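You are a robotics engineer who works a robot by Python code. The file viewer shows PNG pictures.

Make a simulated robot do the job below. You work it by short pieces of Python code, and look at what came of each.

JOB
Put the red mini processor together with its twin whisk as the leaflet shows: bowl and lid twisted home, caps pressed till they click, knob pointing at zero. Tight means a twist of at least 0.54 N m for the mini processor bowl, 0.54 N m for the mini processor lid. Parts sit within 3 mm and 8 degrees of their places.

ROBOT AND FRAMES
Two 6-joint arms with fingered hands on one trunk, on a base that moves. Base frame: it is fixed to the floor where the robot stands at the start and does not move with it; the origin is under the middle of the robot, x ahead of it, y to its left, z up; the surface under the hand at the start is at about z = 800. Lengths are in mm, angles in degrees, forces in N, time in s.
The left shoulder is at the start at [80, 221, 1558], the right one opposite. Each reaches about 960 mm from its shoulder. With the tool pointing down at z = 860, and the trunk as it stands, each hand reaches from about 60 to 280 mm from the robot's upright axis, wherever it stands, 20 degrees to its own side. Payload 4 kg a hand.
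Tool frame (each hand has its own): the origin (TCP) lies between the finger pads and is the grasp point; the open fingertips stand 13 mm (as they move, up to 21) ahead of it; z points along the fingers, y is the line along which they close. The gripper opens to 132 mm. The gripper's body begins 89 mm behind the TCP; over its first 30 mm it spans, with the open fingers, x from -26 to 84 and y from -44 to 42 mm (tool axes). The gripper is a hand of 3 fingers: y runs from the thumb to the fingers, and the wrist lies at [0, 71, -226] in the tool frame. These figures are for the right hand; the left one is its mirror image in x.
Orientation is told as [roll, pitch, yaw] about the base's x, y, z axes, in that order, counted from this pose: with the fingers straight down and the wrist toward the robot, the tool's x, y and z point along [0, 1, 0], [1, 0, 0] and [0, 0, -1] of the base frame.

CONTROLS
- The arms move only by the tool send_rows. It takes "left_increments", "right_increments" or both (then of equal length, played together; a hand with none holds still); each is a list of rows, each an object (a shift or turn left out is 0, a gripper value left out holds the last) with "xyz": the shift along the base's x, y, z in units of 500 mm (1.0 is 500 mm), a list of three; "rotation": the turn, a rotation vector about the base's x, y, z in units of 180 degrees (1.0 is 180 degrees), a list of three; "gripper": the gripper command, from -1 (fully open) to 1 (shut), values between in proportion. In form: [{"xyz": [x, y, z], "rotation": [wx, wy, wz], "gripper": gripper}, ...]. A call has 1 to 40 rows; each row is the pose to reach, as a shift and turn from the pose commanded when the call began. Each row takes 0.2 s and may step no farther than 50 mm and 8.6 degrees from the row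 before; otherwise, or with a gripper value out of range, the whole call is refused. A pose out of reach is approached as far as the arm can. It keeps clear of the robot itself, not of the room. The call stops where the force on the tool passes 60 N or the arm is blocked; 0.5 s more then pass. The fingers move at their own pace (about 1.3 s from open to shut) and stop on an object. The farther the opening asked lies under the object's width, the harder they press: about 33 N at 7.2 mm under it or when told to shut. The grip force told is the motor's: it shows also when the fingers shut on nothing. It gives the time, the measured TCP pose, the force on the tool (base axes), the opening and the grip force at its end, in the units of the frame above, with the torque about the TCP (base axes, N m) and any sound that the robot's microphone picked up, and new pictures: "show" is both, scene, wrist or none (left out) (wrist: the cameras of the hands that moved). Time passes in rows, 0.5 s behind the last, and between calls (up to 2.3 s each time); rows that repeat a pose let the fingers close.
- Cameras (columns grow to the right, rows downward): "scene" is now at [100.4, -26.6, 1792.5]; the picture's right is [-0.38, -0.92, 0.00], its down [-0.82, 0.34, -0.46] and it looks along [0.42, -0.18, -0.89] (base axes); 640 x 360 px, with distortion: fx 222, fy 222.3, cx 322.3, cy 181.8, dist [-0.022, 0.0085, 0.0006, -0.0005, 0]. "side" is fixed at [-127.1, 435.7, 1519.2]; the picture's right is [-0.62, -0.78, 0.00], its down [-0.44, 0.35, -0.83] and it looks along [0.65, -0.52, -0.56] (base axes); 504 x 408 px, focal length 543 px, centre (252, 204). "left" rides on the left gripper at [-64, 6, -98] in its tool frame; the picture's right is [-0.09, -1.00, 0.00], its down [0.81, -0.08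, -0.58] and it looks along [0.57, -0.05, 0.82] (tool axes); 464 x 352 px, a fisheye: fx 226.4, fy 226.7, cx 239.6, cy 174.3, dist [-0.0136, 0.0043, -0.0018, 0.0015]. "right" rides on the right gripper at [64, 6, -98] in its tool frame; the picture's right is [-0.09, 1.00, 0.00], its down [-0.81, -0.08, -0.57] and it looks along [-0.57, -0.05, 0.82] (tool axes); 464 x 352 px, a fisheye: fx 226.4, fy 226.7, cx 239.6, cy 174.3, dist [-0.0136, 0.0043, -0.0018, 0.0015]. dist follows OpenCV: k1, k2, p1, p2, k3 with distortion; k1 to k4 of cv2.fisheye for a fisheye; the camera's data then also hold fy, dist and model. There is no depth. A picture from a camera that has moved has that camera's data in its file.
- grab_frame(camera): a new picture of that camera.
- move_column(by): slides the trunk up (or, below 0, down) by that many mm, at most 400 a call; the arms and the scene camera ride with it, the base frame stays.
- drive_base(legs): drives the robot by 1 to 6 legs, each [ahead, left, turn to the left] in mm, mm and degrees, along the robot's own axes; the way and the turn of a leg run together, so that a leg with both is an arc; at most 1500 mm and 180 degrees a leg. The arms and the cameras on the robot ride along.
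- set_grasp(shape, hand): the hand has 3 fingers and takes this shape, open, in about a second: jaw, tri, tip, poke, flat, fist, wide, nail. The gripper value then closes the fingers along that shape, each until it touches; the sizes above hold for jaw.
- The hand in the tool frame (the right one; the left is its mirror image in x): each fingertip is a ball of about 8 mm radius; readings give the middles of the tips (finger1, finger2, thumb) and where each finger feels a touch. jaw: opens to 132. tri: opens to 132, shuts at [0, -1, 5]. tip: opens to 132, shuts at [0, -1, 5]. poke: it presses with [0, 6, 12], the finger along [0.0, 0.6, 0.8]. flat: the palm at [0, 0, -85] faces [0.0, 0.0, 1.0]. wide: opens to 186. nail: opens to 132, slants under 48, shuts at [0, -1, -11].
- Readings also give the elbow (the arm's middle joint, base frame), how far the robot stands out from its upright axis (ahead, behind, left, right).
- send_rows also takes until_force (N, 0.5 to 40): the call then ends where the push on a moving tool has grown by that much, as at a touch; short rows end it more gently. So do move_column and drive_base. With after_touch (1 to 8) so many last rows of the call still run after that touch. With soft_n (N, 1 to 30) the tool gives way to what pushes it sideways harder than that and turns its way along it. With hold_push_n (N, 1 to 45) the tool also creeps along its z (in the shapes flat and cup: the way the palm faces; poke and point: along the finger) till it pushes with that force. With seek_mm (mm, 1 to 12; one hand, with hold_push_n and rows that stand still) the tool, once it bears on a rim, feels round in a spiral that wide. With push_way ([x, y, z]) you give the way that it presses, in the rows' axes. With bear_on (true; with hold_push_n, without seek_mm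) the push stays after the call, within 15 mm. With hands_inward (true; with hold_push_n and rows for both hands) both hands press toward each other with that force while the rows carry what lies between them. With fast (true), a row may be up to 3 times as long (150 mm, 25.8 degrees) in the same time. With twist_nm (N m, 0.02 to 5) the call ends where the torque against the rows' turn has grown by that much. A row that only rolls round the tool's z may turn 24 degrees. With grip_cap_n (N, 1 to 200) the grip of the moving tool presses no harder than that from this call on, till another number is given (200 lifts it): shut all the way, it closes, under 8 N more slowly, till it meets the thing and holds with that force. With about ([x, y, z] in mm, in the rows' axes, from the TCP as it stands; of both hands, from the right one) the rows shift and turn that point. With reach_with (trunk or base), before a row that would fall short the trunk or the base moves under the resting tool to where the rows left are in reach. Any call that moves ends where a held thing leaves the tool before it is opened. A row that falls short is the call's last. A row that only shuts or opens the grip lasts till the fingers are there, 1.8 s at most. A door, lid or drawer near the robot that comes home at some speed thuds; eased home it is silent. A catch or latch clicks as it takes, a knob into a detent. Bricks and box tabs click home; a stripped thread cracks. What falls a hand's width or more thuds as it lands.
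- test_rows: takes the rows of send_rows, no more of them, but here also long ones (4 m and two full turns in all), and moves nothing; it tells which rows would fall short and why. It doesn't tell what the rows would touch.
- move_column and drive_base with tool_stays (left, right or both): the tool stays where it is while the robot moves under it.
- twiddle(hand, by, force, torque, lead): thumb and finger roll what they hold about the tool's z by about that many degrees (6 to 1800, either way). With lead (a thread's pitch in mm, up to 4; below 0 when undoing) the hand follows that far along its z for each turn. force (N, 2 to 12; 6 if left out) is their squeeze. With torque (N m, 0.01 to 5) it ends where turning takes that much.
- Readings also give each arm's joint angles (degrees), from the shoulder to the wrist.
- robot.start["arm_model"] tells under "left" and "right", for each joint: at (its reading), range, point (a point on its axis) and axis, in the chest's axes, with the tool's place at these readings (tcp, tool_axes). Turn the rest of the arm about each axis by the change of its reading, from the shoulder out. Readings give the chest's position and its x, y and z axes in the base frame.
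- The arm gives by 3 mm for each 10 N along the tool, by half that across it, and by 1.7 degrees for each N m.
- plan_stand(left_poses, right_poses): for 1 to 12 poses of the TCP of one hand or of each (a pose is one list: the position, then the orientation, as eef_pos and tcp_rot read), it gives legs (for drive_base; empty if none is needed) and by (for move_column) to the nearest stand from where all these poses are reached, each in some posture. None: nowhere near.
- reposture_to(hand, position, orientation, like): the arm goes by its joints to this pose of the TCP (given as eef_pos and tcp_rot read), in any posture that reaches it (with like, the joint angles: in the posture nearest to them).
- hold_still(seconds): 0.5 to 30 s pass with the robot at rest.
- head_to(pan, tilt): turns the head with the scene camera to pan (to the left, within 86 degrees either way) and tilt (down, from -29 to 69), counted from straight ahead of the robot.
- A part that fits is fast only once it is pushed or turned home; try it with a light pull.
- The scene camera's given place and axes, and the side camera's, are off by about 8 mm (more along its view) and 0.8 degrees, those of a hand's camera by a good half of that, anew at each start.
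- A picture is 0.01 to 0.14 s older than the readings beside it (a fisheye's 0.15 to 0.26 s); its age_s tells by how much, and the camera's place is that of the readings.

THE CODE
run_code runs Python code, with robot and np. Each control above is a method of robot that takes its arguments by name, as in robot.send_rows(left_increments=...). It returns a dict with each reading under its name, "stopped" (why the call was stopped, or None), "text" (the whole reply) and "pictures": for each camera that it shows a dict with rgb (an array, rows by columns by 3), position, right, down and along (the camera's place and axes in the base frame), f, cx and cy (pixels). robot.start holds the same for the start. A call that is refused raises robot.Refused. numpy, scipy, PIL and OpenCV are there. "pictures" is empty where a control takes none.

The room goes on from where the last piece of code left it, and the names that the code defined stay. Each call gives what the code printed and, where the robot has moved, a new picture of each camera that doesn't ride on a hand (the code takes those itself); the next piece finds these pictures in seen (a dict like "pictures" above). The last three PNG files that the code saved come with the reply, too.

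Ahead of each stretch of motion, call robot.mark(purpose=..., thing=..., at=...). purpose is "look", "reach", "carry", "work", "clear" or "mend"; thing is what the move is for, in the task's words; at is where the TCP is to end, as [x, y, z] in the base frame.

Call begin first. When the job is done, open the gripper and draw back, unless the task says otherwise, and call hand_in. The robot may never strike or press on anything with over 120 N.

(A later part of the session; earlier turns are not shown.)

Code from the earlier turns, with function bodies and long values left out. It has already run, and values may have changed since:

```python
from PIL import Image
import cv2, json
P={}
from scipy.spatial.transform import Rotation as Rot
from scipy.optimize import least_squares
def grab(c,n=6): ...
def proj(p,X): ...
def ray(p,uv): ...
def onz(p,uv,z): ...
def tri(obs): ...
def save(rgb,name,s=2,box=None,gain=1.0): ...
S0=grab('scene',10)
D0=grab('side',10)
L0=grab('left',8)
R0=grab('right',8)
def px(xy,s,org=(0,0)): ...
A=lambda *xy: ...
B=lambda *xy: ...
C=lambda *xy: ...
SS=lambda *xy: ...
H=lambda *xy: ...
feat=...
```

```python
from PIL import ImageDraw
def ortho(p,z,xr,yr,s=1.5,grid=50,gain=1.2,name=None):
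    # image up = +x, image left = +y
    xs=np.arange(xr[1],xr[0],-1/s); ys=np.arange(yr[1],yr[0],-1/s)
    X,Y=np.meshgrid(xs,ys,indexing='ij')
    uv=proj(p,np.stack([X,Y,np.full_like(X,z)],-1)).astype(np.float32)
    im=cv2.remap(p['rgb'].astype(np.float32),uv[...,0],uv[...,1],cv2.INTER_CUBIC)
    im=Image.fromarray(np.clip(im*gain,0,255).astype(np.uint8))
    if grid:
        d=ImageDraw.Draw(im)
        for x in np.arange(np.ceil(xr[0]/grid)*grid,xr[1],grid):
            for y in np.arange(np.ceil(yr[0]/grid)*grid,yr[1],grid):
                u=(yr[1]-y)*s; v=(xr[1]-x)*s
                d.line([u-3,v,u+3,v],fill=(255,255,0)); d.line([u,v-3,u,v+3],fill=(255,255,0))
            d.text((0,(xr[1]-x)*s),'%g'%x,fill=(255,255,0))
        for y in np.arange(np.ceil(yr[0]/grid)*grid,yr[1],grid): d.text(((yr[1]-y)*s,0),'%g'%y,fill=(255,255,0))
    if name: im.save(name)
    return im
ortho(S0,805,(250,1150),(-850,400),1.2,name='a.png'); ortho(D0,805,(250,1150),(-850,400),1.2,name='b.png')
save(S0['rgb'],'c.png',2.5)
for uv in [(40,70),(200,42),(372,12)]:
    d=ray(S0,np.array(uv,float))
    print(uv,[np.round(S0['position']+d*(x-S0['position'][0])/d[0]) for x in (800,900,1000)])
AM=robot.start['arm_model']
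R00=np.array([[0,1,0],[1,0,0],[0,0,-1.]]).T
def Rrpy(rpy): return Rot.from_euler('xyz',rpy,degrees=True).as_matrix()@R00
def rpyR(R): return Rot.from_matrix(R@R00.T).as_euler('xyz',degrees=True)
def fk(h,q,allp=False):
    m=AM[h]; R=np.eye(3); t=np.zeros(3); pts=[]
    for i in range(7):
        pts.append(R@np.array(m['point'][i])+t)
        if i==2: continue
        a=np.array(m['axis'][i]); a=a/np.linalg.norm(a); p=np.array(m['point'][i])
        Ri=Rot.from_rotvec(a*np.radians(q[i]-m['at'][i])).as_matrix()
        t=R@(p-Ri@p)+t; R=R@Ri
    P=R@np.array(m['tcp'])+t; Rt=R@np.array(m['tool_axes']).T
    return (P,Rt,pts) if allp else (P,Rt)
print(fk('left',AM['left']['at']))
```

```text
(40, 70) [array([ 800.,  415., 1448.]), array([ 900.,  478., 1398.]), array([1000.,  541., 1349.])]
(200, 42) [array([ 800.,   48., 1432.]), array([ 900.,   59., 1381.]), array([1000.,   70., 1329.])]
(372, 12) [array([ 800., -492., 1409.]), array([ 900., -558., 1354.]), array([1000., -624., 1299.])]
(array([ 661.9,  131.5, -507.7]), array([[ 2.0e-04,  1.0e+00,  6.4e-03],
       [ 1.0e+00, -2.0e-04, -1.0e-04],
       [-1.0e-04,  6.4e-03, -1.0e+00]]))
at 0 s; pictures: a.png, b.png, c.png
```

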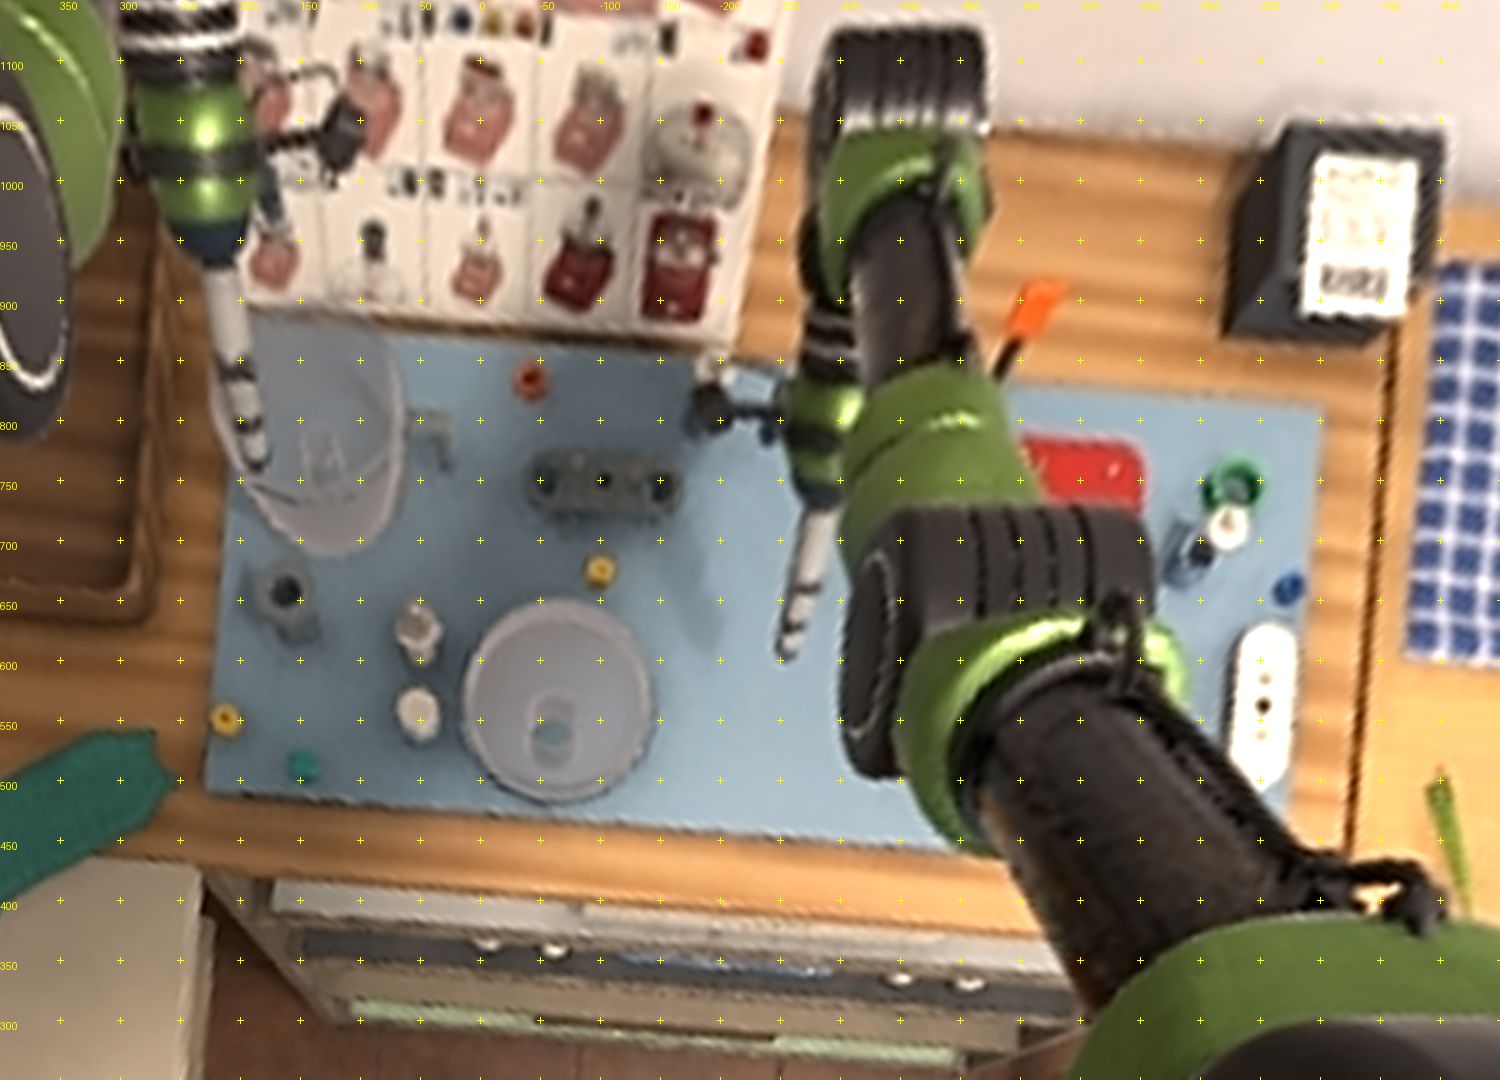

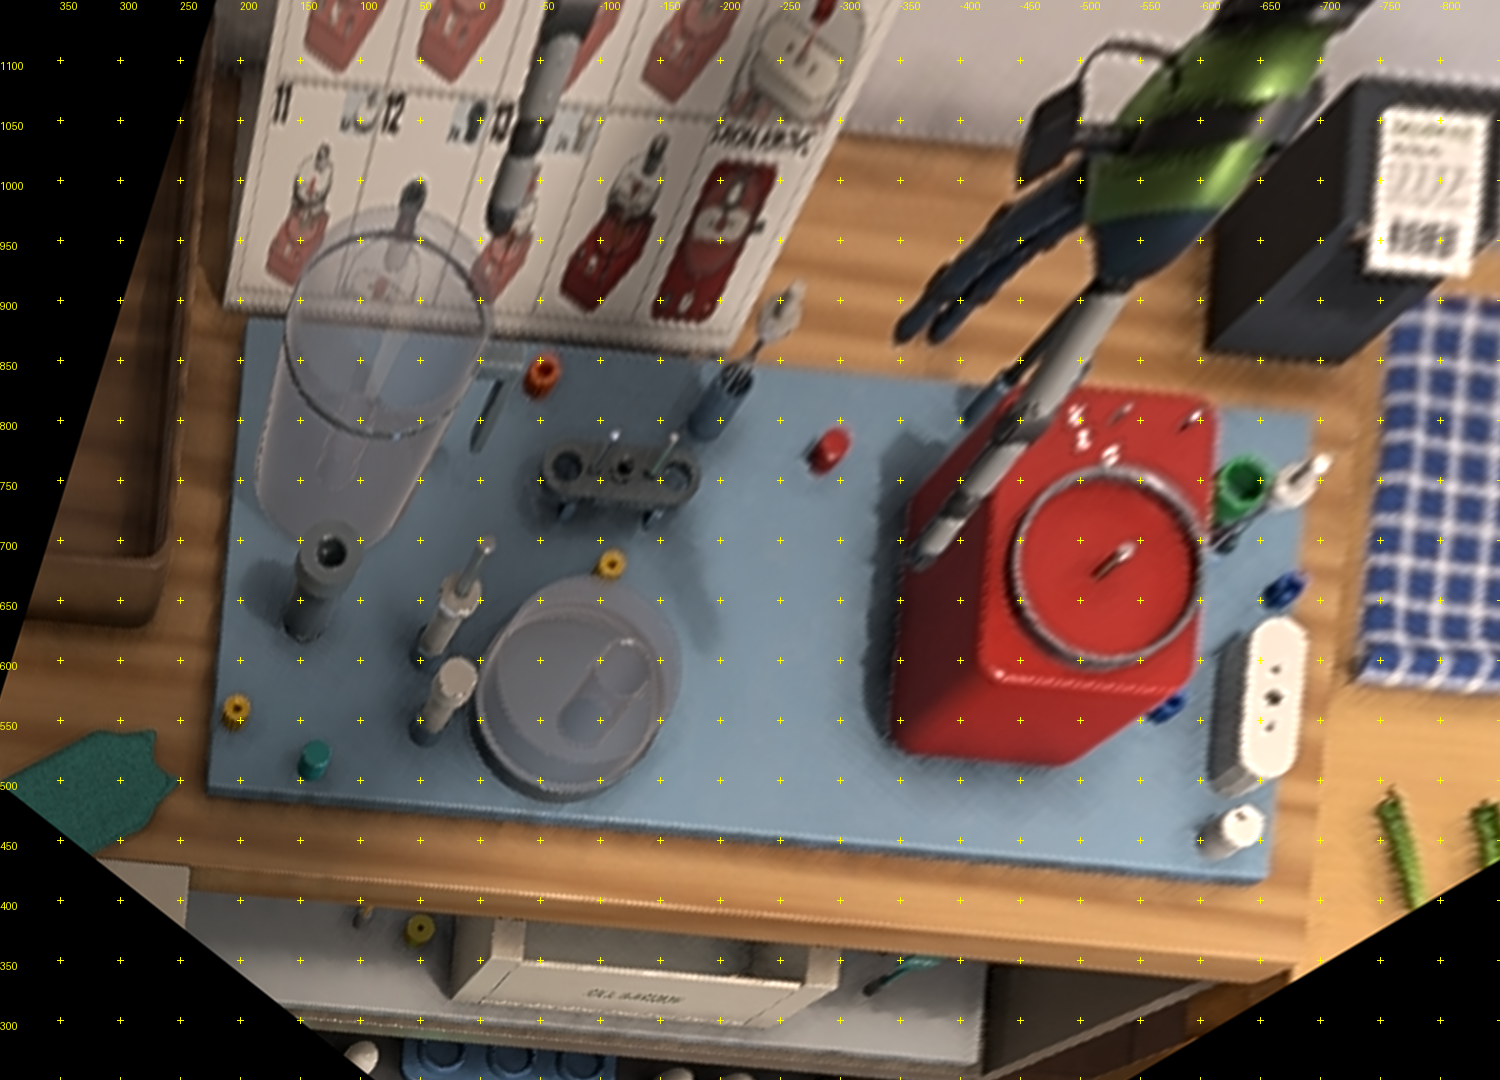

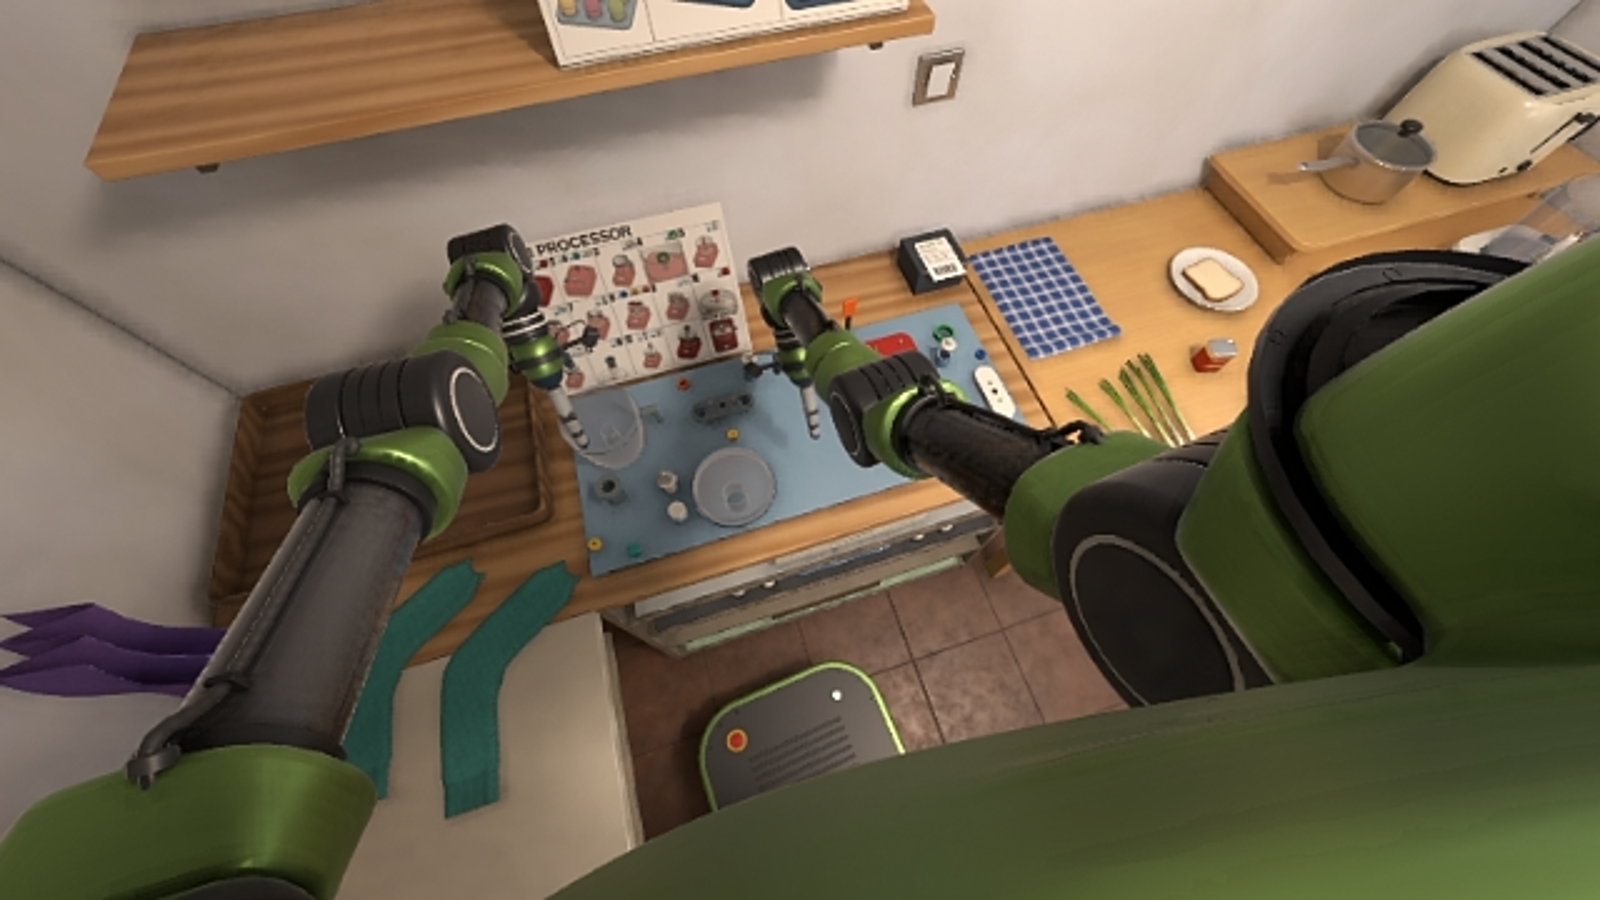

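```python
ST=dict(robot.start)
CMD={h:[np.array(ST[h+'_eef_pos'],float),Rrpy(ST[h+'_tcp_rot'])] for h in ('left','right')}
GR={'left':-1.,'right':-1.}
IDX=[0,1,3,4,5,6]
def ik(h,P,R,q0=None,chest=None,head=0):
    chest=np.array(ST['chest position'] if chest is None else chest,float)
    Rc=Rot.from_euler('z',head,degrees=True).as_matrix()
    Pc=Rc.T@(np.array(P)-chest); Rt=Rc.T@R
    rg=np.array(AM[h]['range'])[IDX]
    q=np.array(ST[h+'_joint angles'] if q0 is None else q0,float)
    def f(x):
        qq=np.zeros(7); qq[IDX]=x; p,r=fk(h,qq)
        return np.r_[p-Pc,300*Rot.from_matrix(r@Rt.T).as_rotvec()]
    s=least_squares(f,np.clip(q[IDX],rg[:,0]+.01,rg[:,1]-.01),bounds=(rg[:,0],rg[:,1]),max_nfev=60)
    qq=np.zeros(7); qq[IDX]=s.x
    return qq,np.linalg.norm(s.fun)
def upd(r):
    for k,v in r.items():
        if k!='pictures': ST[k]=v
    return r
def pose(h): return np.array(ST[h+'_eef_pos'],float),Rrpy(ST[h+'_tcp_rot'])
def sync(h): CMD[h]=list(pose(h))
def show(r,h=None):
    s='t=%.1f stop=%s'%(r.get('time_s',-1),r.get('stopped'))
    for k in ([h] if h else ['left','right']):
        s+='\n %s pos %s rot %s F %s T %s w %s g %s q %s'%(k,r[k+'_eef_pos'],r[k+'_tcp_rot'],r[k+'_ft_force'],r[k+'_torque'],r[k+'_width'],r[k+'_grasp_force'],r[k+'_joint angles'])
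    known=set(robot.start.keys())
    for k in r:
        if k not in known: s+='\n  %s: %s'%(k,r[k])
    print(s)
from scipy.interpolate import CubicSpline,PchipInterpolator
def path(h,wps,vmax=42,wmax=7.5,ease=True,n=None,start=None):
    """wps: list of (P,R or rpy or None,grip or None). smooth path with rounded corners."""
    P0,R0_=start if start is not None else CMD[h]
    Ps=[np.array(P0,float)];Rs=[R0_];Gs=[GR[h]]
    for w in wps:
        Ps.append(Ps[-1] if w[0] is None else np.array(w[0],float))
        R=w[1] if len(w)>1 else None
        Rs.append(Rs[-1] if R is None else (np.array(R) if np.ndim(R)==2 else Rrpy(R)))
        Gs.append(Gs[-1] if len(w)<3 or w[2] is None else w[2])
    L=[max(np.linalg.norm(Ps[i+1]-Ps[i])/vmax,np.degrees(Rot.from_matrix(Rs[i+1]@Rs[i].T).magnitude())/wmax,1e-3) for i in range(len(Ps)-1)]
    T=np.r_[0,np.cumsum(L)]; tot=T[-1]
    N=n or max(1,int(np.ceil(tot+(1.5 if ease and tot>1 else 0))))
    w=np.ones(N)
    if ease and N>=3: w[0]=.5; w[-1]=.35; w[-2]=.75 if N>3 else 1
    s=np.cumsum(w)/w.sum()*tot
    out=[]
    for t in s:
        i=min(np.searchsorted(T,t-1e-9)-1,len(L)-1); i=max(i,0); a=min(1,(t-T[i])/L[i])
        R=Rot.from_rotvec(a*Rot.from_matrix(Rs[i+1]@Rs[i].T).as_rotvec()).as_matrix()@Rs[i]
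        out.append([Ps[i]+a*(Ps[i+1]-Ps[i]),R,Gs[i]+a*(Gs[i+1]-Gs[i])])
    return out
def torows(h,ps):
    P0,R0_=CMD[h]
    return [{'xyz':[float(v) for v in (p-P0)/500],'rotation':[float(v) for v in Rot.from_matrix(R@R0_.T).as_rotvec()/np.pi],'gripper':float(np.clip(g,-1,1))} for p,R,g in ps]
LOG=[]
def run(pl=None,pr=None,quiet=False,**kw):
    ps={'left':pl,'right':pr}; ps={k:list(v) for k,v in ps.items() if v}
    N=max(len(v) for v in ps.values())
    for v in ps.values():
        while len(v)<N: v.append(v[-1])
    for i in range(0,N,40):
        args={k+'_increments':torows(k,v[i:i+40]) for k,v in ps.items()}
        r=upd(robot.send_rows(**args,**kw)); LOG.append(r['text'])
        for k,v in ps.items():
            e=v[i:i+40][-1]; GR[k]=e[2]
            CMD[k]=[e[0].copy(),e[1].copy()]
            if r['stopped'] or any(x in kw for x in('hold_push_n','soft_n')): sync(k)
        if r['stopped']: break
    if not quiet: show(r,list(ps)[0] if len(ps)==1 else None)
    return r
def go(h,wps,vmax=42,wmax=7.5,hold=0,ease=True,n=None,**kw):
    p=path(h,wps,vmax,wmax,ease,n); p+= [p[-1]]*hold
    return run(p if h=='left' else None,p if h=='right' else None,**kw)
def test(h,ps):
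    r=robot.test_rows(**{h+'_increments':torows(h,ps[:40])}); print(r['text']); return r
def chk(h,ps,chest=None,head=None,every=1):
    q=None; out=[]
    head=ST['robot x, y, heading'][2] if head is None else head
    for p,R,g in ps[::every]+[ps[-1]]:
        q,e=ik(h,p,R,q,chest,head); out.append(np.r_[q[IDX],e])
    out=np.array(out); print(h,'qmin',out.min(0)[:6].round(),'qmax',out.max(0)[:6].round(),'end',out[-1][:6].round(),'err',out[:,6].max().round(1))
    return out
def campose(h,P,R):
    s=1 if h=='right' else -1
    return P+R@np.array([64*s,6,-98]), R@np.array([-.57*s,-.05,.82])
Rl=Rot.from_euler('y',-18,degrees=True).as_matrix()@Rrpy([0,0,-92])
print(rpyR(Rl))
for P in ([845,85,985],[840,-80,985]):
    print(campose('left',np.array(P),Rl))
    ps=path('left',[(P,Rl)]); chk('left',ps); test('left',ps)
```

```text
[ 17.98974166   0.61792047 -91.90218679]
(array([ 753.68664805,   81.23722283, 1058.3737914 ]), array([ 0.79682549,  0.03007683, -0.60329473]))
left qmin [ -16.   56.   12.  -47. -111.  -50.] qmax [ -9.  61.  12.   3. -64.   5.] end [-16.  56.  12. -47. -64. -50.] err 74.1
left hand would fall short: row 1, 2, 3, 4, 5, 6, 7, 8, 9, 10, 11, 12, 13, 14 (row 1: joint 5 at its end (1 is at the shoulder); short by 7.0 mm and 3.0 degrees; the last pose is in reach with the trunk moved by -300.0 mm; with reach_with the robot looks for a place from which the rows are in reach)
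left fingertips at the last pose, as now bent (base frame): [[828.0, 13.0, 978.0], [851.0, 12.0, 985.0], [844.0, 161.0, 984.0]]
(array([ 748.68664805,  -83.76277717, 1058.3737914 ]), array([ 0.79682549,  0.03007683, -0.60329473]))
left qmin [ -27.   58.   12.  -45. -111.  -42.] qmax [ -9.  61.  12.   3. -69.   6.] end [-27.  58.  12. -45. -69. -42.] err 117.9
left hand would fall short: row 1, 2, 3, 4, 5, 6, 7, 8, 9, 10, 11, 12, 13, 14 (row 1: joint 5 at its end (1 is at the shoulder); short by 10.0 mm and 3.0 degrees; no clear posture reaches the last pose from here; it does with the base 200.0 mm ahead and 0.0 to the left and the trunk moved by -150.0; with reach_with the robot looks for a place from which the rows are in reach)
left fingertips at the last pose, as now bent (base frame): [[823.0, -152.0, 978.0], [846.0, -153.0, 985.0], [839.0, -4.0, 984.0]]
at 0 s; pictures: scene, side
```

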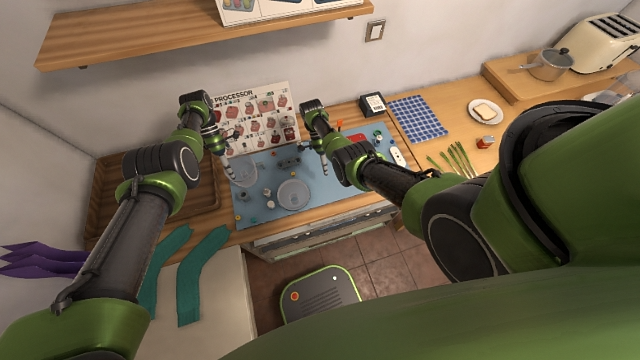

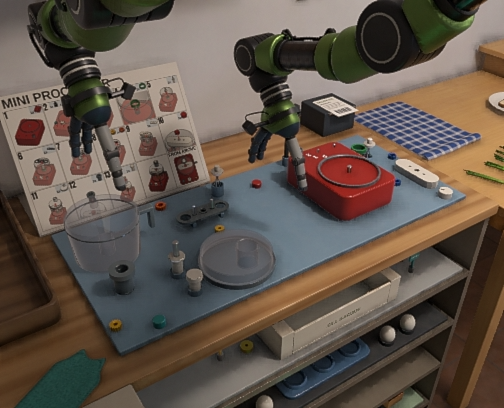

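```python
def quick(h,P,R,chest,head=0):
    # analytic-ish reach: returns (wrist dist, wrist bend, roll) 
    s=1 if h=='left' else -1
    Rc=Rot.from_euler('z',head,degrees=True).as_matrix()
    sh=np.array(chest)+Rc@np.array([73.9,221*s,0.5])
    W=np.array(P)+R@np.array([0,70.7,-225.7])
    d=W-sh; D=np.linalg.norm(d); a,b=376.9,344.2
    if D>=a+b-8: return D,999
    hz=np.array([d[0],d[1],0]); hz/=np.linalg.norm(hz)
    el=np.arctan2(d[2],np.hypot(d[0],d[1])); be=np.arccos((b*b+D*D-a*a)/(2*b*D))
    fa=hz*np.cos(el+be)+np.array([0,0,np.sin(el+be)])
    ax=R@np.array([0,-.642,.766])
    return D,np.degrees(np.arccos(fa@ax))
pts={'pin':(575,-400,900),'top':(575,-400,1100),'knobpin':(690,-430,900),'teal':(510,145,812),'y1':(545,207,812),'bowl':(760,130,880),'or':(830,-43,812),'lid':(560,-60,830),'beat1':(790,-185,880),'spat':(800,-410,900),'knob':(440,-600,812),'blue':(660,-670,812),'green':(740,-620,812)}
yaws=list(range(-180,180,15))
for chest in [(6,0,1300),(60,-200,1400),(60,-200,1300),(60,-220,1480)]:
    print(chest,'yaw -180..165 step 15')
    for k,P in pts.items():
        s=''
        for h in('left','right'):
            for y in yaws:
                D,b=quick(h,P,Rrpy([0,0,y]),chest); s+=('|' if y in(-90,0,90) else '')+('#' if b<112 else ('w' if b<200 else '.'))
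            s+='   '
        print('%8s'%k,s)
```

```text
(6, 0, 1300) yaw -180..165 step 15
     pin ......|......|......|......   #####w|wwwwww|wwwww#|######   
     top ......|......|......|......   ##wwww|wwwwww|wwwwww|ww####   
 knobpin ......|......|......|......   ######|##....|...###|######   
    teal ######|wwwwww|wwwww#|######   ######|#####w|wwwwww|w#####   
      y1 ######|#wwwww|wwwwww|######   ######|#####.|......|..####   
    bowl ######|......|......|######   ......|......|......|......   
      or ......|......|......|......   ......|......|......|......   
     lid ######|wwwwww|www###|######   ######|##wwww|wwwwww|w#####   
   beat1 ......|......|......|......   #####.|......|......|..####   
    spat ......|......|......|......   ##....|......|......|...###   
    knob ......|......|......|......   #####w|wwwwww|ww####|######   
    blue ......|......|......|......   ......|......|......|......   
   green ......|......|......|......   ......|......|......|......   
(60, -200, 1400) yaw -180..165 step 15
     pin ######|......|.#####|######   ######|#wwwww|wwwwww|######   
     top ###www|wwwwww|wwww##|######   ####ww|wwwwww|wwwwww|www###   
 knobpin ......|......|......|..####   ######|##wwww|wwwww#|######   
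    teal ######|###www|wwwwww|######   ...###|......|......|......   
      y1 ######|####ww|wwwwww|######   ......|......|......|......   
    bowl ######|##....|......|.#####   ......|......|......|......   
      or ......|......|......|......   ......|......|......|......   
     lid ######|#wwwww|wwww##|######   ######|######|##...#|######   
   beat1 ###...|......|......|..####   #####.|......|......|.....#   
    spat ......|......|......|......   ######|......|......|.#####   
    knob ......|......|......|......   ######|wwwwww|www###|######   
    blue ......|......|......|......   ######|......|...###|######   
   green ......|......|......|......   ####..|......|......|.#####   
(60, -200, 1300) yaw -180..165 step 15
     pin #####w|wwwwww|www###|######   ######|wwwwww|wwwwww|w#####   
     top ##wwww|wwwwww|wwwww#|######   wwwwww|wwwwww|wwwwww|wwwwww   
 knobpin ##....|......|.....#|######   ######|#wwwww|wwwwww|######   
    teal ######|##wwww|wwwwww|ww####   ######|###...|......|.....#   
      y1 ######|###www|wwwwww|ww####   ......|......|......|......   
    bowl ######|####..|....##|######   ......|......|......|......   
      or ####..|......|......|..####   ......|......|......|......   
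     lid ######|wwwwww|wwwwww|######   ######|####ww|wwwwww|ww####   
   beat1 #####.|......|......|######   ######|#.....|......|...###   
    spat ......|......|......|......   ######|##....|.....#|######   
    knob ......|......|....##|######   #####w|wwwwww|wwww##|######   
    blue ......|......|......|......   ######|#wwwww|www###|######   
   green ......|......|......|......   ######|......|....##|######   
(60, -220, 1480) yaw -180..165 step 15
     pin #####.|......|...###|######   ######|###www|wwwww#|######   
     top ####ww|wwwwww|www###|######   ######|wwwwww|wwwwww|ww####   
 knobpin ......|......|......|......   ######|#####.|...###|######   
    teal ######|######|wwww##|######   ......|......|......|......   
      y1 ######|######|######|######   ......|......|......|......   
    bowl #####.|......|......|...###   ......|......|......|......   
      or ......|......|......|......   ......|......|......|......   
     lid ######|####ww|ww####|######   ######|###...|......|...###   
   beat1 ......|......|......|......   ......|......|......|......   
    spat ......|......|......|......   ####..|......|......|....##   
    knob ......|......|......|......   ######|##wwww|w#####|######   
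    blue ......|......|......|......   ####..|......|......|######   
   green ......|......|......|......   ......|......|......|......
at 0 s; pictures: none, as the robot has not moved
```

```python
def aik(h,P,R,chest=None,head=None):
    """analytic IK, elbow down, wrist pitch negative. returns q(6), reach margin"""
    chest=np.array(ST['chest position'] if chest is None else chest,float)
    head=ST['robot x, y, heading'][2] if head is None else head
    s=1 if h=='left' else -1
    Rc=Rot.from_euler('z',head,degrees=True).as_matrix()
    Pc=Rc.T@(np.array(P,float)-chest); Rt=Rc.T@R
    W=Pc+Rt@np.array([0,70.7,-225.7]); d=W-np.array([73.9,221*s,0.5]); D=np.linalg.norm(d); a,b=376.9,344.2
    if D>a+b-3: return None,a+b-D
    hd=np.arctan2(d[1],d[0]); el=np.arctan2(d[2],np.hypot(d[0],d[1]))
    be=np.arccos((b*b+D*D-a*a)/(2*b*D)); al=np.arccos((a*a+D*D-b*b)/(2*a*D))
    hz=np.array([np.cos(hd),np.sin(hd),0]); up=np.array([0,0,1.]); lf=np.cross(up,hz)
    fa=hz*np.cos(el+be)+up*np.sin(el+be); dn=np.cross(lf,fa)
    ax=Rt@np.array([0,-.642,.766])
    q5=np.degrees(np.arccos(fa@ax)); q4=np.degrees(np.arctan2(ax@lf,ax@dn))
    n=np.cross(fa,ax); n/=np.linalg.norm(n); tx=Rt[:,0]
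    q6=np.degrees(np.arctan2(np.cross(n,tx)@ax,n@tx))
    return np.array([np.degrees(hd),np.degrees(el-al),np.degrees(al+be),q4,q5,q6]),a+b-D
print(aik('left',*pose('left')),aik('right',*pose('right')))
def rmap(pts,chest=None,head=None):
    print(chest,'yaw 0..345 step 15 (| at 90,180,270); +/- branch')
    for k,P in pts.items():
        s=''
        for h in('left','right'):
            for y in range(0,360,15):
                q,m=aik(h,P,Rrpy([0,0,y]),chest,head)
                s+=('|' if y in(90,180,270) else '')+('.' if q is None or m<10 else 'w' if q[4]>112 else 'x' if abs(q[5])>168 else '+' if q[5]<0 else '-')
            s+='   '
        print('%8s'%k,s)
pts['inbowl']=(575,-400,980); pts['redcap']=(765,-280,812); pts['carrier']=(735,-100,830); pts['cover']=(540,-630,820)
for c in [(85,-200,1400),(85,-230,1360),(85,-230,1440)]: rmap(pts,c,-4.5)
print(onz(S0,np.array([px(p,2.5) for p in [(700,745),(720,705),(830,662),(870,680),(905,750)]]),250))
print(onz(S0,np.array([px(p,2.5) for p in [(680,655),(600,612),(990,545)]]),0))
```

```text
(None, np.float64(-5.375099842230156)) (array([-1.32444376e-01, -4.31445140e+01,  2.04705652e+01, -7.64763130e-02,
        1.07383441e+02, -2.64839994e-01]), np.float64(11.451528315011274))
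(85, -200, 1400) yaw 0..345 step 15 (| at 90,180,270); +/- branch
     pin w+++++|+++x--|------|wwwwww   wwwwww|++++++|x-----|-wwwww   
     top wwww++|+++x--|---www|wwwwww   wwwwww|www+++|xx--ww|wwwwww   
 knobpin .....+|+++x--|--....|......   wwwww+|++++++|x-----|--wwww   
    teal wwwwww|++++++|+x----|---www   ......|......|...+x.|......   
      y1 wwwwww|++++++|++x---|----ww   ......|......|......|......   
    bowl ....++|++++++|+x----|----..   ......|......|......|......   
      or ......|...+++|x--...|......   ......|......|......|......   
     lid wwww++|+++++x|------|-wwwww   --...+|++++++|+++x--|------   
   beat1 .....+|+++++x|-----.|......   ......|.....+|+x---.|......   
    spat ......|......|......|......   ......|.+++++|x-----|......   
    knob ......|++--..|......|......   www+++|++++x-|------|wwwwww   
    blue ......|......|......|......   ...+++|++++x-|------|-.....   
   green ......|......|......|......   ......|+++++x|----..|......   
  inbowl www+++|+++x--|----ww|wwwwww   wwwwww|w+++++|xx----|wwwwww   
  redcap ......|..++x-|--....|......   ......|...+++|+x----|......   
 carrier ...+++|+++++x|------|---...   ......|......|++x--.|......   
   cover ......|......|......|......   www+++|++++x-|------|-wwwww   
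(85, -230, 1360) yaw 0..345 step 15 (| at 90,180,270); +/- branch
     pin ww++++|+++x--|-----w|wwwwww   wwwwww|w+++++|xx----|-wwwww   
     top wwwww+|+++xx-|--wwww|wwwwww   wwwwww|wwwww+|xx-www|wwwwww   
 knobpin ....++|+++xx-|----..|......   wwwwww|++++++|x-----|--wwww   
    teal wwwwww|w+++++|++x---|---www   ......|......|......|......   
      y1 wwwwww|w+++++|++x---|----ww   ......|......|......|......   
    bowl ...ww+|++++++|+x----|----w.   ......|......|......|......   
      or ......|..++++|x----.|......   ......|......|......|......   
     lid wwwww+|+++++x|x-----|-wwwww   --...+|++++++|+++x--|------   
   beat1 ....++|+++++x|------|-.....   ......|....++|+xx---|......   
    spat ......|...+x-|......|......   ......|++++++|x-----|-.....   
    knob ...+++|++x---|-.....|......   wwww++|++++x-|------|wwwwww   
    blue ......|......|......|......   w+++++|++++xx|------|---www   
   green ......|......|......|......   .....+|+++++x|------|......   
  inbowl wwww++|+++x--|----ww|wwwwww   wwwwww|ww++++|xx----|wwwwww   
  redcap ......|++++x-|----..|......   ......|...+++|+x----|-.....   
 carrier www+++|+++++x|x-----|---www   ......|......|++x--.|......   
   cover ......|......|......|......   wwww++|++++xx|------|wwwwww   
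(85, -230, 1440) yaw 0..345 step 15 (| at 90,180,270); +/- branch
     pin w+++++|+++x--|------|wwwwww   wwwwww|++++++|xx----|--wwww   
     top wwww++|+++x--|---www|wwwwww   wwwwww|www+++|xx---w|wwwwww   
 knobpin .....+|+++x--|--....|......   wwww++|++++++|x-----|---www   
    teal wwwwww|++++++|++x---|-----w   ......|......|......|......   
      y1 wwwwww|++++++|++x---|------   ......|......|......|......   
    bowl ......|++++++|+x----|---...   ......|......|......|......   
      or ......|.....+|x.....|......   ......|......|......|......   
     lid wwww++|++++++|x-----|--wwww   ......|..++++|+++x--|----..   
   beat1 ......|+++++x|-----.|......   ......|......|......|......   
    spat ......|......|......|......   ......|..++++|x----.|......   
    knob ......|++x--.|......|......   www+++|++++x-|------|-wwwww   
    blue ......|......|......|......   ....++|+++++-|------|......   
   green ......|......|......|......   ......|..+++x|---...|......   
  inbowl ww++++|+++x--|-----w|wwwwww   wwwwww|w+++++|xx----|-wwwww   
  redcap ......|...++-|-.....|......   ......|......|+x-...|......   
 carrier ....++|+++++x|------|--....   ......|......|......|......   
   cover ......|......|......|......   ww++++|++++x-|------|--wwww   
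[[ 191.52761767  218.54220387  250.        ]
 [ 259.16386106  143.99931595  250.        ]
 [ 247.85212538 -156.30778065  250.        ]
 [ 167.62931376 -234.67923025  250.        ]
 [ -11.59899778 -245.57349581  250.        ]]
[[ 465.45429009  240.94224447    0.        ]
 [ 687.08210825  439.80673503    0.        ]
 [ 407.00421366 -823.28065713    0.        ]]
at 0 s; pictures: none, as the robot has not moved
```

```python
def aik(h,P,R,chest=None,head=None):
    chest=np.array(ST['chest position'] if chest is None else chest,float)+np.array([3,0,-2.])
    head=ST['robot x, y, heading'][2] if head is None else head
    s=1 if h=='left' else -1
    Rc=Rot.from_euler('z',head,degrees=True).as_matrix()
    Pc=Rc.T@(np.array(P,float)-chest); Rt=Rc.T@R
    W=Pc+Rt@np.array([0,70.7,-225.7]); d=W-np.array([73.9,221*s,0.5]); D=np.linalg.norm(d); a,b=376.9,344.2
    if D>a+b-.01: return None,a+b-D
    hd=np.arctan2(d[1],d[0]); el=np.arctan2(d[2],np.hypot(d[0],d[1]))
    be=np.arccos((b*b+D*D-a*a)/(2*b*D)); al=np.arccos((a*a+D*D-b*b)/(2*a*D))
    hz=np.array([np.cos(hd),np.sin(hd),0]); up=np.array([0,0,1.]); lf=np.cross(up,hz)
    e=el+be+np.radians(6.3)
    fa=hz*np.cos(e)+up*np.sin(e); dn=np.cross(lf,fa)
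    ax=Rt@np.array([0,-.642,.766])
    q5=np.degrees(np.arccos(fa@ax)); q4=np.degrees(np.arctan2(ax@lf,ax@dn))
    n=np.cross(fa,ax); n/=np.linalg.norm(n); tx=Rt[:,0]
    q6=np.degrees(np.arctan2(np.cross(n,tx)@ax,n@tx))
    return np.array([np.degrees(hd),np.degrees(el-al),np.degrees(al+be),q4,q5,q6]),a+b-D
def q7(h,a):
    s=1 if h=='left' else -1
    return np.array([s*a[0],a[1]+84,0,a[2]+12.1,-s*a[3],-a[4],-s*a[5]])
for h,P,y in[('left',(520,250,1190),-130),('right',(450,-300,1170),130)]:
    a,m=aik(h,P,Rrpy([0,0,y])); q=q7(h,a); p,R=fk(h,q); print(h,q.round(),p+ST['chest position'],rpyR(R))
for c in [(65,-230,1400),(65,-230,1360)]: rmap(pts,c,-4.5)
```

```text
left [  -4.   13.    0.  122.  -33. -106. -144.] [ 517.04338947  250.15235166 1191.70105399] [ 1.74580766e-02 -8.45738516e-03 -1.30024393e+02]
right [   4.    2.    0.  132.  -28. -102. -149.] [ 447.0192676  -299.46031927 1172.05105049] [-1.74910641e-02 -1.92041225e-02  1.30014606e+02]
(65, -230, 1400) yaw 0..345 step 15 (| at 90,180,270); +/- branch
     pin ww++++|+++x--|-----w|wwwwww   wwwwww|w+++++|xx----|-wwwww   
     top wwwww+|+++xx-|--wwww|wwwwww   wwwwww|wwww++|xx--ww|wwwwww   
 knobpin .....+|+++xx-|---...|......   wwwww+|++++++|x-----|--wwww   
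    teal wwwwww|w+++++|++x---|---www   ......|......|......|......   
      y1 wwwwww|w+++++|++x---|----ww   ......|......|......|......   
    bowl ......|++++++|+x----|---...   ......|......|......|......   
      or ......|....++|x-....|......   ......|......|......|......   
     lid wwwww+|+++++x|x-----|-wwwww   ......|..++++|+++x--|-----.   
   beat1 ......|+++++x|-----.|......   ......|......|......|......   
    spat ......|......|......|......   ......|..++++|x----.|......   
    knob ....++|++x---|......|......   wwww++|++++x-|------|wwwwww   
    blue ......|......|......|......   ...+++|++++xx|------|-.....   
   green ......|......|......|......   ......|.++++x|----..|......   
  inbowl wwww++|+++x--|----ww|wwwwww   wwwwww|ww++++|xx----|wwwwww   
  redcap ......|..++x-|--....|......   ......|.....+|+x--..|......   
 carrier ....++|+++++x|x-----|--....   ......|......|......|......   
   cover ......|......|......|......   wwww++|++++xx|------|wwwwww   
(65, -230, 1360) yaw 0..345 step 15 (| at 90,180,270); +/- branch
     pin www+++|+++x--|----ww|wwwwww   wwwwww|w+++++|xx----|-wwwww   
     top wwwwww|+++xx-|-wwwww|wwwwww   wwwwww|wwwwww|wwwwww|wwwwww   
 knobpin ....++|+++xx-|----..|......   wwwwww|++++++|x-----|-wwwww   
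    teal wwwwww|ww++++|++x---|---www   ......|......|......|......   
      y1 wwwwww|ww++++|++x---|---www   ......|......|......|......   
    bowl .....+|++++++|+x----|----..   ......|......|......|......   
      or ......|...+++|x---..|......   ......|......|......|......   
     lid wwwwww|+++++x|x-----|wwwwww   w.....|++++++|+++x--|------   
   beat1 .....+|+++++x|------|......   ......|.....+|+xx--.|......   
    spat ......|......|......|......   ......|.+++++|x-----|......   
    knob ...+++|++x---|-.....|......   wwwww+|++++x-|-----w|wwwwww   
    blue ......|......|......|......   ..++++|++++xx|------|--w...   
   green ......|......|......|......   ......|+++++x|-----.|......   
  inbowl wwww++|+++xx-|---www|wwwwww   wwwwww|www+++|xx---w|wwwwww   
  redcap ......|.+++x-|---...|......   ......|...+++|+x----|......   
 carrier ..ww++|+++++x|x-----|--ww..   ......|......|.+x-..|......   
   cover ......|......|......|......   wwww++|++++xx|------|wwwwww
at 0 s; pictures: none, as the robot has not moved
```

```python
def jpath(h,P,R,g=None,vmax=44,wmax=8.0,start=None,q0=None,g0=None):
    P0,R0_=start if start is not None else CMD[h]
    if q0 is None:
        q0=np.array(ST[h+'_joint angles'],float)
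    a,m=aik(h,P,R); q1=q7(h,a)
    ch=np.array(ST['chest position'])+[3,0,-2.]; Rc=Rot.from_euler('z',ST['robot x, y, heading'][2],degrees=True).as_matrix()
    def F(q):
        p,r=fk(h,q); return ch+Rc@p,Rc@r
    p0,r0=F(q0); p1,r1=F(q1)
    e0=(P0-p0,Rot.from_matrix(R0_@r0.T).as_rotvec()); e1=(np.array(P)-p1,Rot.from_matrix(R@r1.T).as_rotvec())
    def G(a):
        p,r=F(q0+a*(q1-q0)); return p+e0[0]*(1-a)+e1[0]*a, Rot.from_rotvec(e0[1]*(1-a)+e1[1]*a).as_matrix()@r
    al=np.linspace(0,1,101); gs=[G(a) for a in al]
    L=np.r_[0,np.cumsum([max(np.linalg.norm(gs[i+1][0]-gs[i][0])/vmax,np.degrees(Rot.from_matrix(gs[i+1][1]@gs[i][1].T).magnitude())/wmax) for i in range(100)])]
    N=int(np.ceil(L[-1]+1.5)); w=np.ones(N); w[0]=.5; w[-1]=.35; w[-2]=.75
    s=np.cumsum(w)/w.sum()*L[-1]; aa=np.interp(s,L,al)
    g0=GR[h] if g0 is None else g0; g=g0 if g is None else g
    return [[*G(a),g0+(g-g0)*a] for a in aa]
pl=jpath('left',(520,260,1170),Rrpy([0,0,-120])); pr=jpath('right',(450,-300,1170),Rrpy([0,0,130]))
for p in pl[::2]: print(p[0].round(),rpyR(p[1]).round())
for p in pr[::2]: print(p[0].round(),rpyR(p[1]).round())
test('left',pl); test('right',pr)
```

```text
[ 677.  129. 1044.] [-2. -2. -3.]
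[ 699.  126. 1045.] [ -6.  -9. -16.]
[ 709.  126. 1052.] [ -6. -16. -30.]
[ 706.  130. 1063.] [ -4. -21. -45.]
[ 691.  141. 1077.] [ -0. -23. -62.]
[ 665.  158. 1094.] [  4. -21. -79.]
[ 628.  184. 1113.] [  6. -16. -94.]
[ 581.  217. 1137.] [   5.   -9. -108.]
[ 531.  252. 1164.] [   1.   -1. -118.]
[ 607. -220.  944.] [ 2. -2.  3.]
[ 624. -212.  957.] [ 6. -9. 15.]
[ 631. -207.  976.] [  8. -17.  28.]
[ 628. -204.  998.] [  6. -22.  42.]
[ 615. -205. 1023.] [  3. -26.  58.]
[ 595. -212. 1049.] [ -2. -26.  75.]
[ 567. -225. 1075.] [ -6. -22.  91.]
[ 533. -244. 1103.] [ -8. -16. 105.]
[ 495. -269. 1133.] [ -6.  -8. 118.]
[ 458. -295. 1163.] [ -1.  -1. 128.]
every row is in reach
left fingertips at the last pose, as now bent (base frame): [[468.0, 203.0, 1167.0], [489.0, 191.0, 1167.0], [553.0, 326.0, 1168.0]]
every row is in reach
right fingertips at the last pose, as now bent (base frame): [[390.0, -250.0, 1167.0], [409.0, -235.0, 1167.0], [495.0, -357.0, 1168.0]]
at 0 s; pictures: scene, side
```

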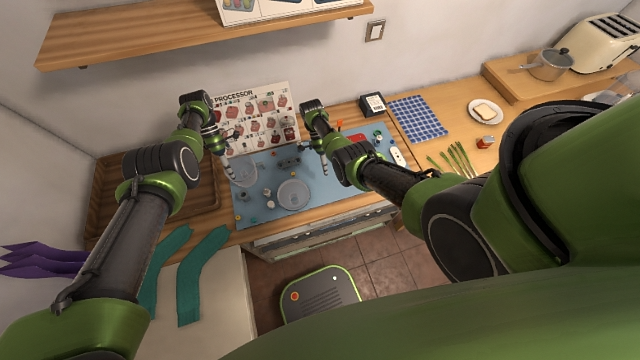

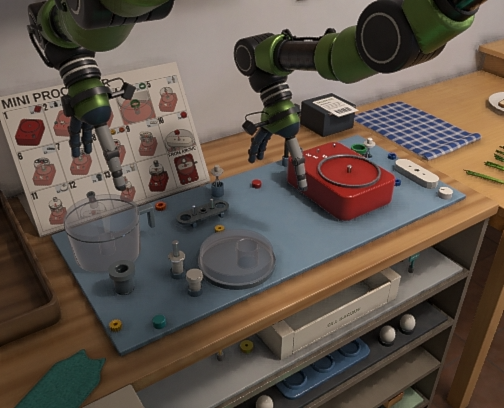

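```python
robot.mark(purpose='reach',thing='working stand in front of the mini processor parts',at=[520,260,1170])
r=run(pl,pr)
S1=grab('scene',8); D1=grab('side',8); L1=grab('left',6); R1=grab('right',6)
save(D1['rgb'],'a.png',3,gain=1.15); save(L1['rgb'],'b.png',2.5,gain=1.3); save(R1['rgb'],'c.png',2.5,gain=1.3)
print(r['text'])
```

```text
t=5.5 stop=None
 left pos [514.9, 260.3, 1171.2] rot [-0.1, 0.0, -120.0] F [-0.3, 0.5, 0.0] T [-0.02, 0.0, 0.03] w 131.8 g 0.0 q [-3.2, 12.3, 0.0, 119.2, -36.9, -106.9, -135.6]
 right pos [446.5, -299.6, 1171.0] rot [0.0, -0.1, 130.0] F [-0.7, 0.2, 0.0] T [0.0, 0.0, 0.0] w 131.9 g 0.0 q [4.4, 1.8, 0.0, 132.7, -28.0, -102.6, -148.4]
  left joints allow a turn about the tool's z of: [40.0, -10.0]
  right joints allow a turn about the tool's z of: [20.0, -20.0]
time_s: 5.5
left_eef_pos: [514.9, 260.3, 1171.2]
left_tcp_rot: [-0.1, 0.0, -120.0]
left_ft_force: [-0.3, 0.5, 0.0]
left_torque: [-0.02, 0.0, 0.03]
left_width: 131.8
left_grasp_force: 0.0
left_shape: jaw
left_fingertips: [[-11.8, 73.8, 4.6], [12.4, 73.4, 4.5], [0.3, -74.5, 4.3]]
left_joint angles: [-3.2, 12.3, 0.0, 119.2, -36.9, -106.9, -135.6]
left_elbow: [200.3, 213.8, 1199.7]
right_eef_pos: [446.5, -299.6, 1171.0]
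right_tcp_rot: [0.0, -0.1, 130.0]
right_ft_force: [-0.7, 0.2, 0.0]
right_torque: [0.0, 0.0, 0.0]
right_width: 131.9
right_grasp_force: 0.0
right_shape: jaw
right_fingertips: [[12.2, 74.6, 4.7], [-12.3, 74.0, 4.6], [0.0, -74.7, 3.9]]
right_joint angles: [4.4, 1.8, 0.0, 132.7, -28.0, -102.6, -148.4]
right_elbow: [128.3, -224.5, 1184.6]
left joints allow a turn about the tool's z of: [40.0, -10.0]
right joints allow a turn about the tool's z of: [20.0, -20.0]
trunk travel left (down, up): [-811.0, 29.0]
robot x, y, heading: [-3.3, 3.6, -0.0]
stands out: [566.0, 290.0, 339.0, 372.0]
chest position: [3.1, -1.2, 1558.0]
chest axes: [[1.0, 0.0, -0.002], [0.0, 1.0, 0.0001], [0.002, -0.0001, 1.0]]
head pan, tilt: [-22.4, 62.5]
at 5 s; pictures: scene, side, a.png, b.png, c.png
```

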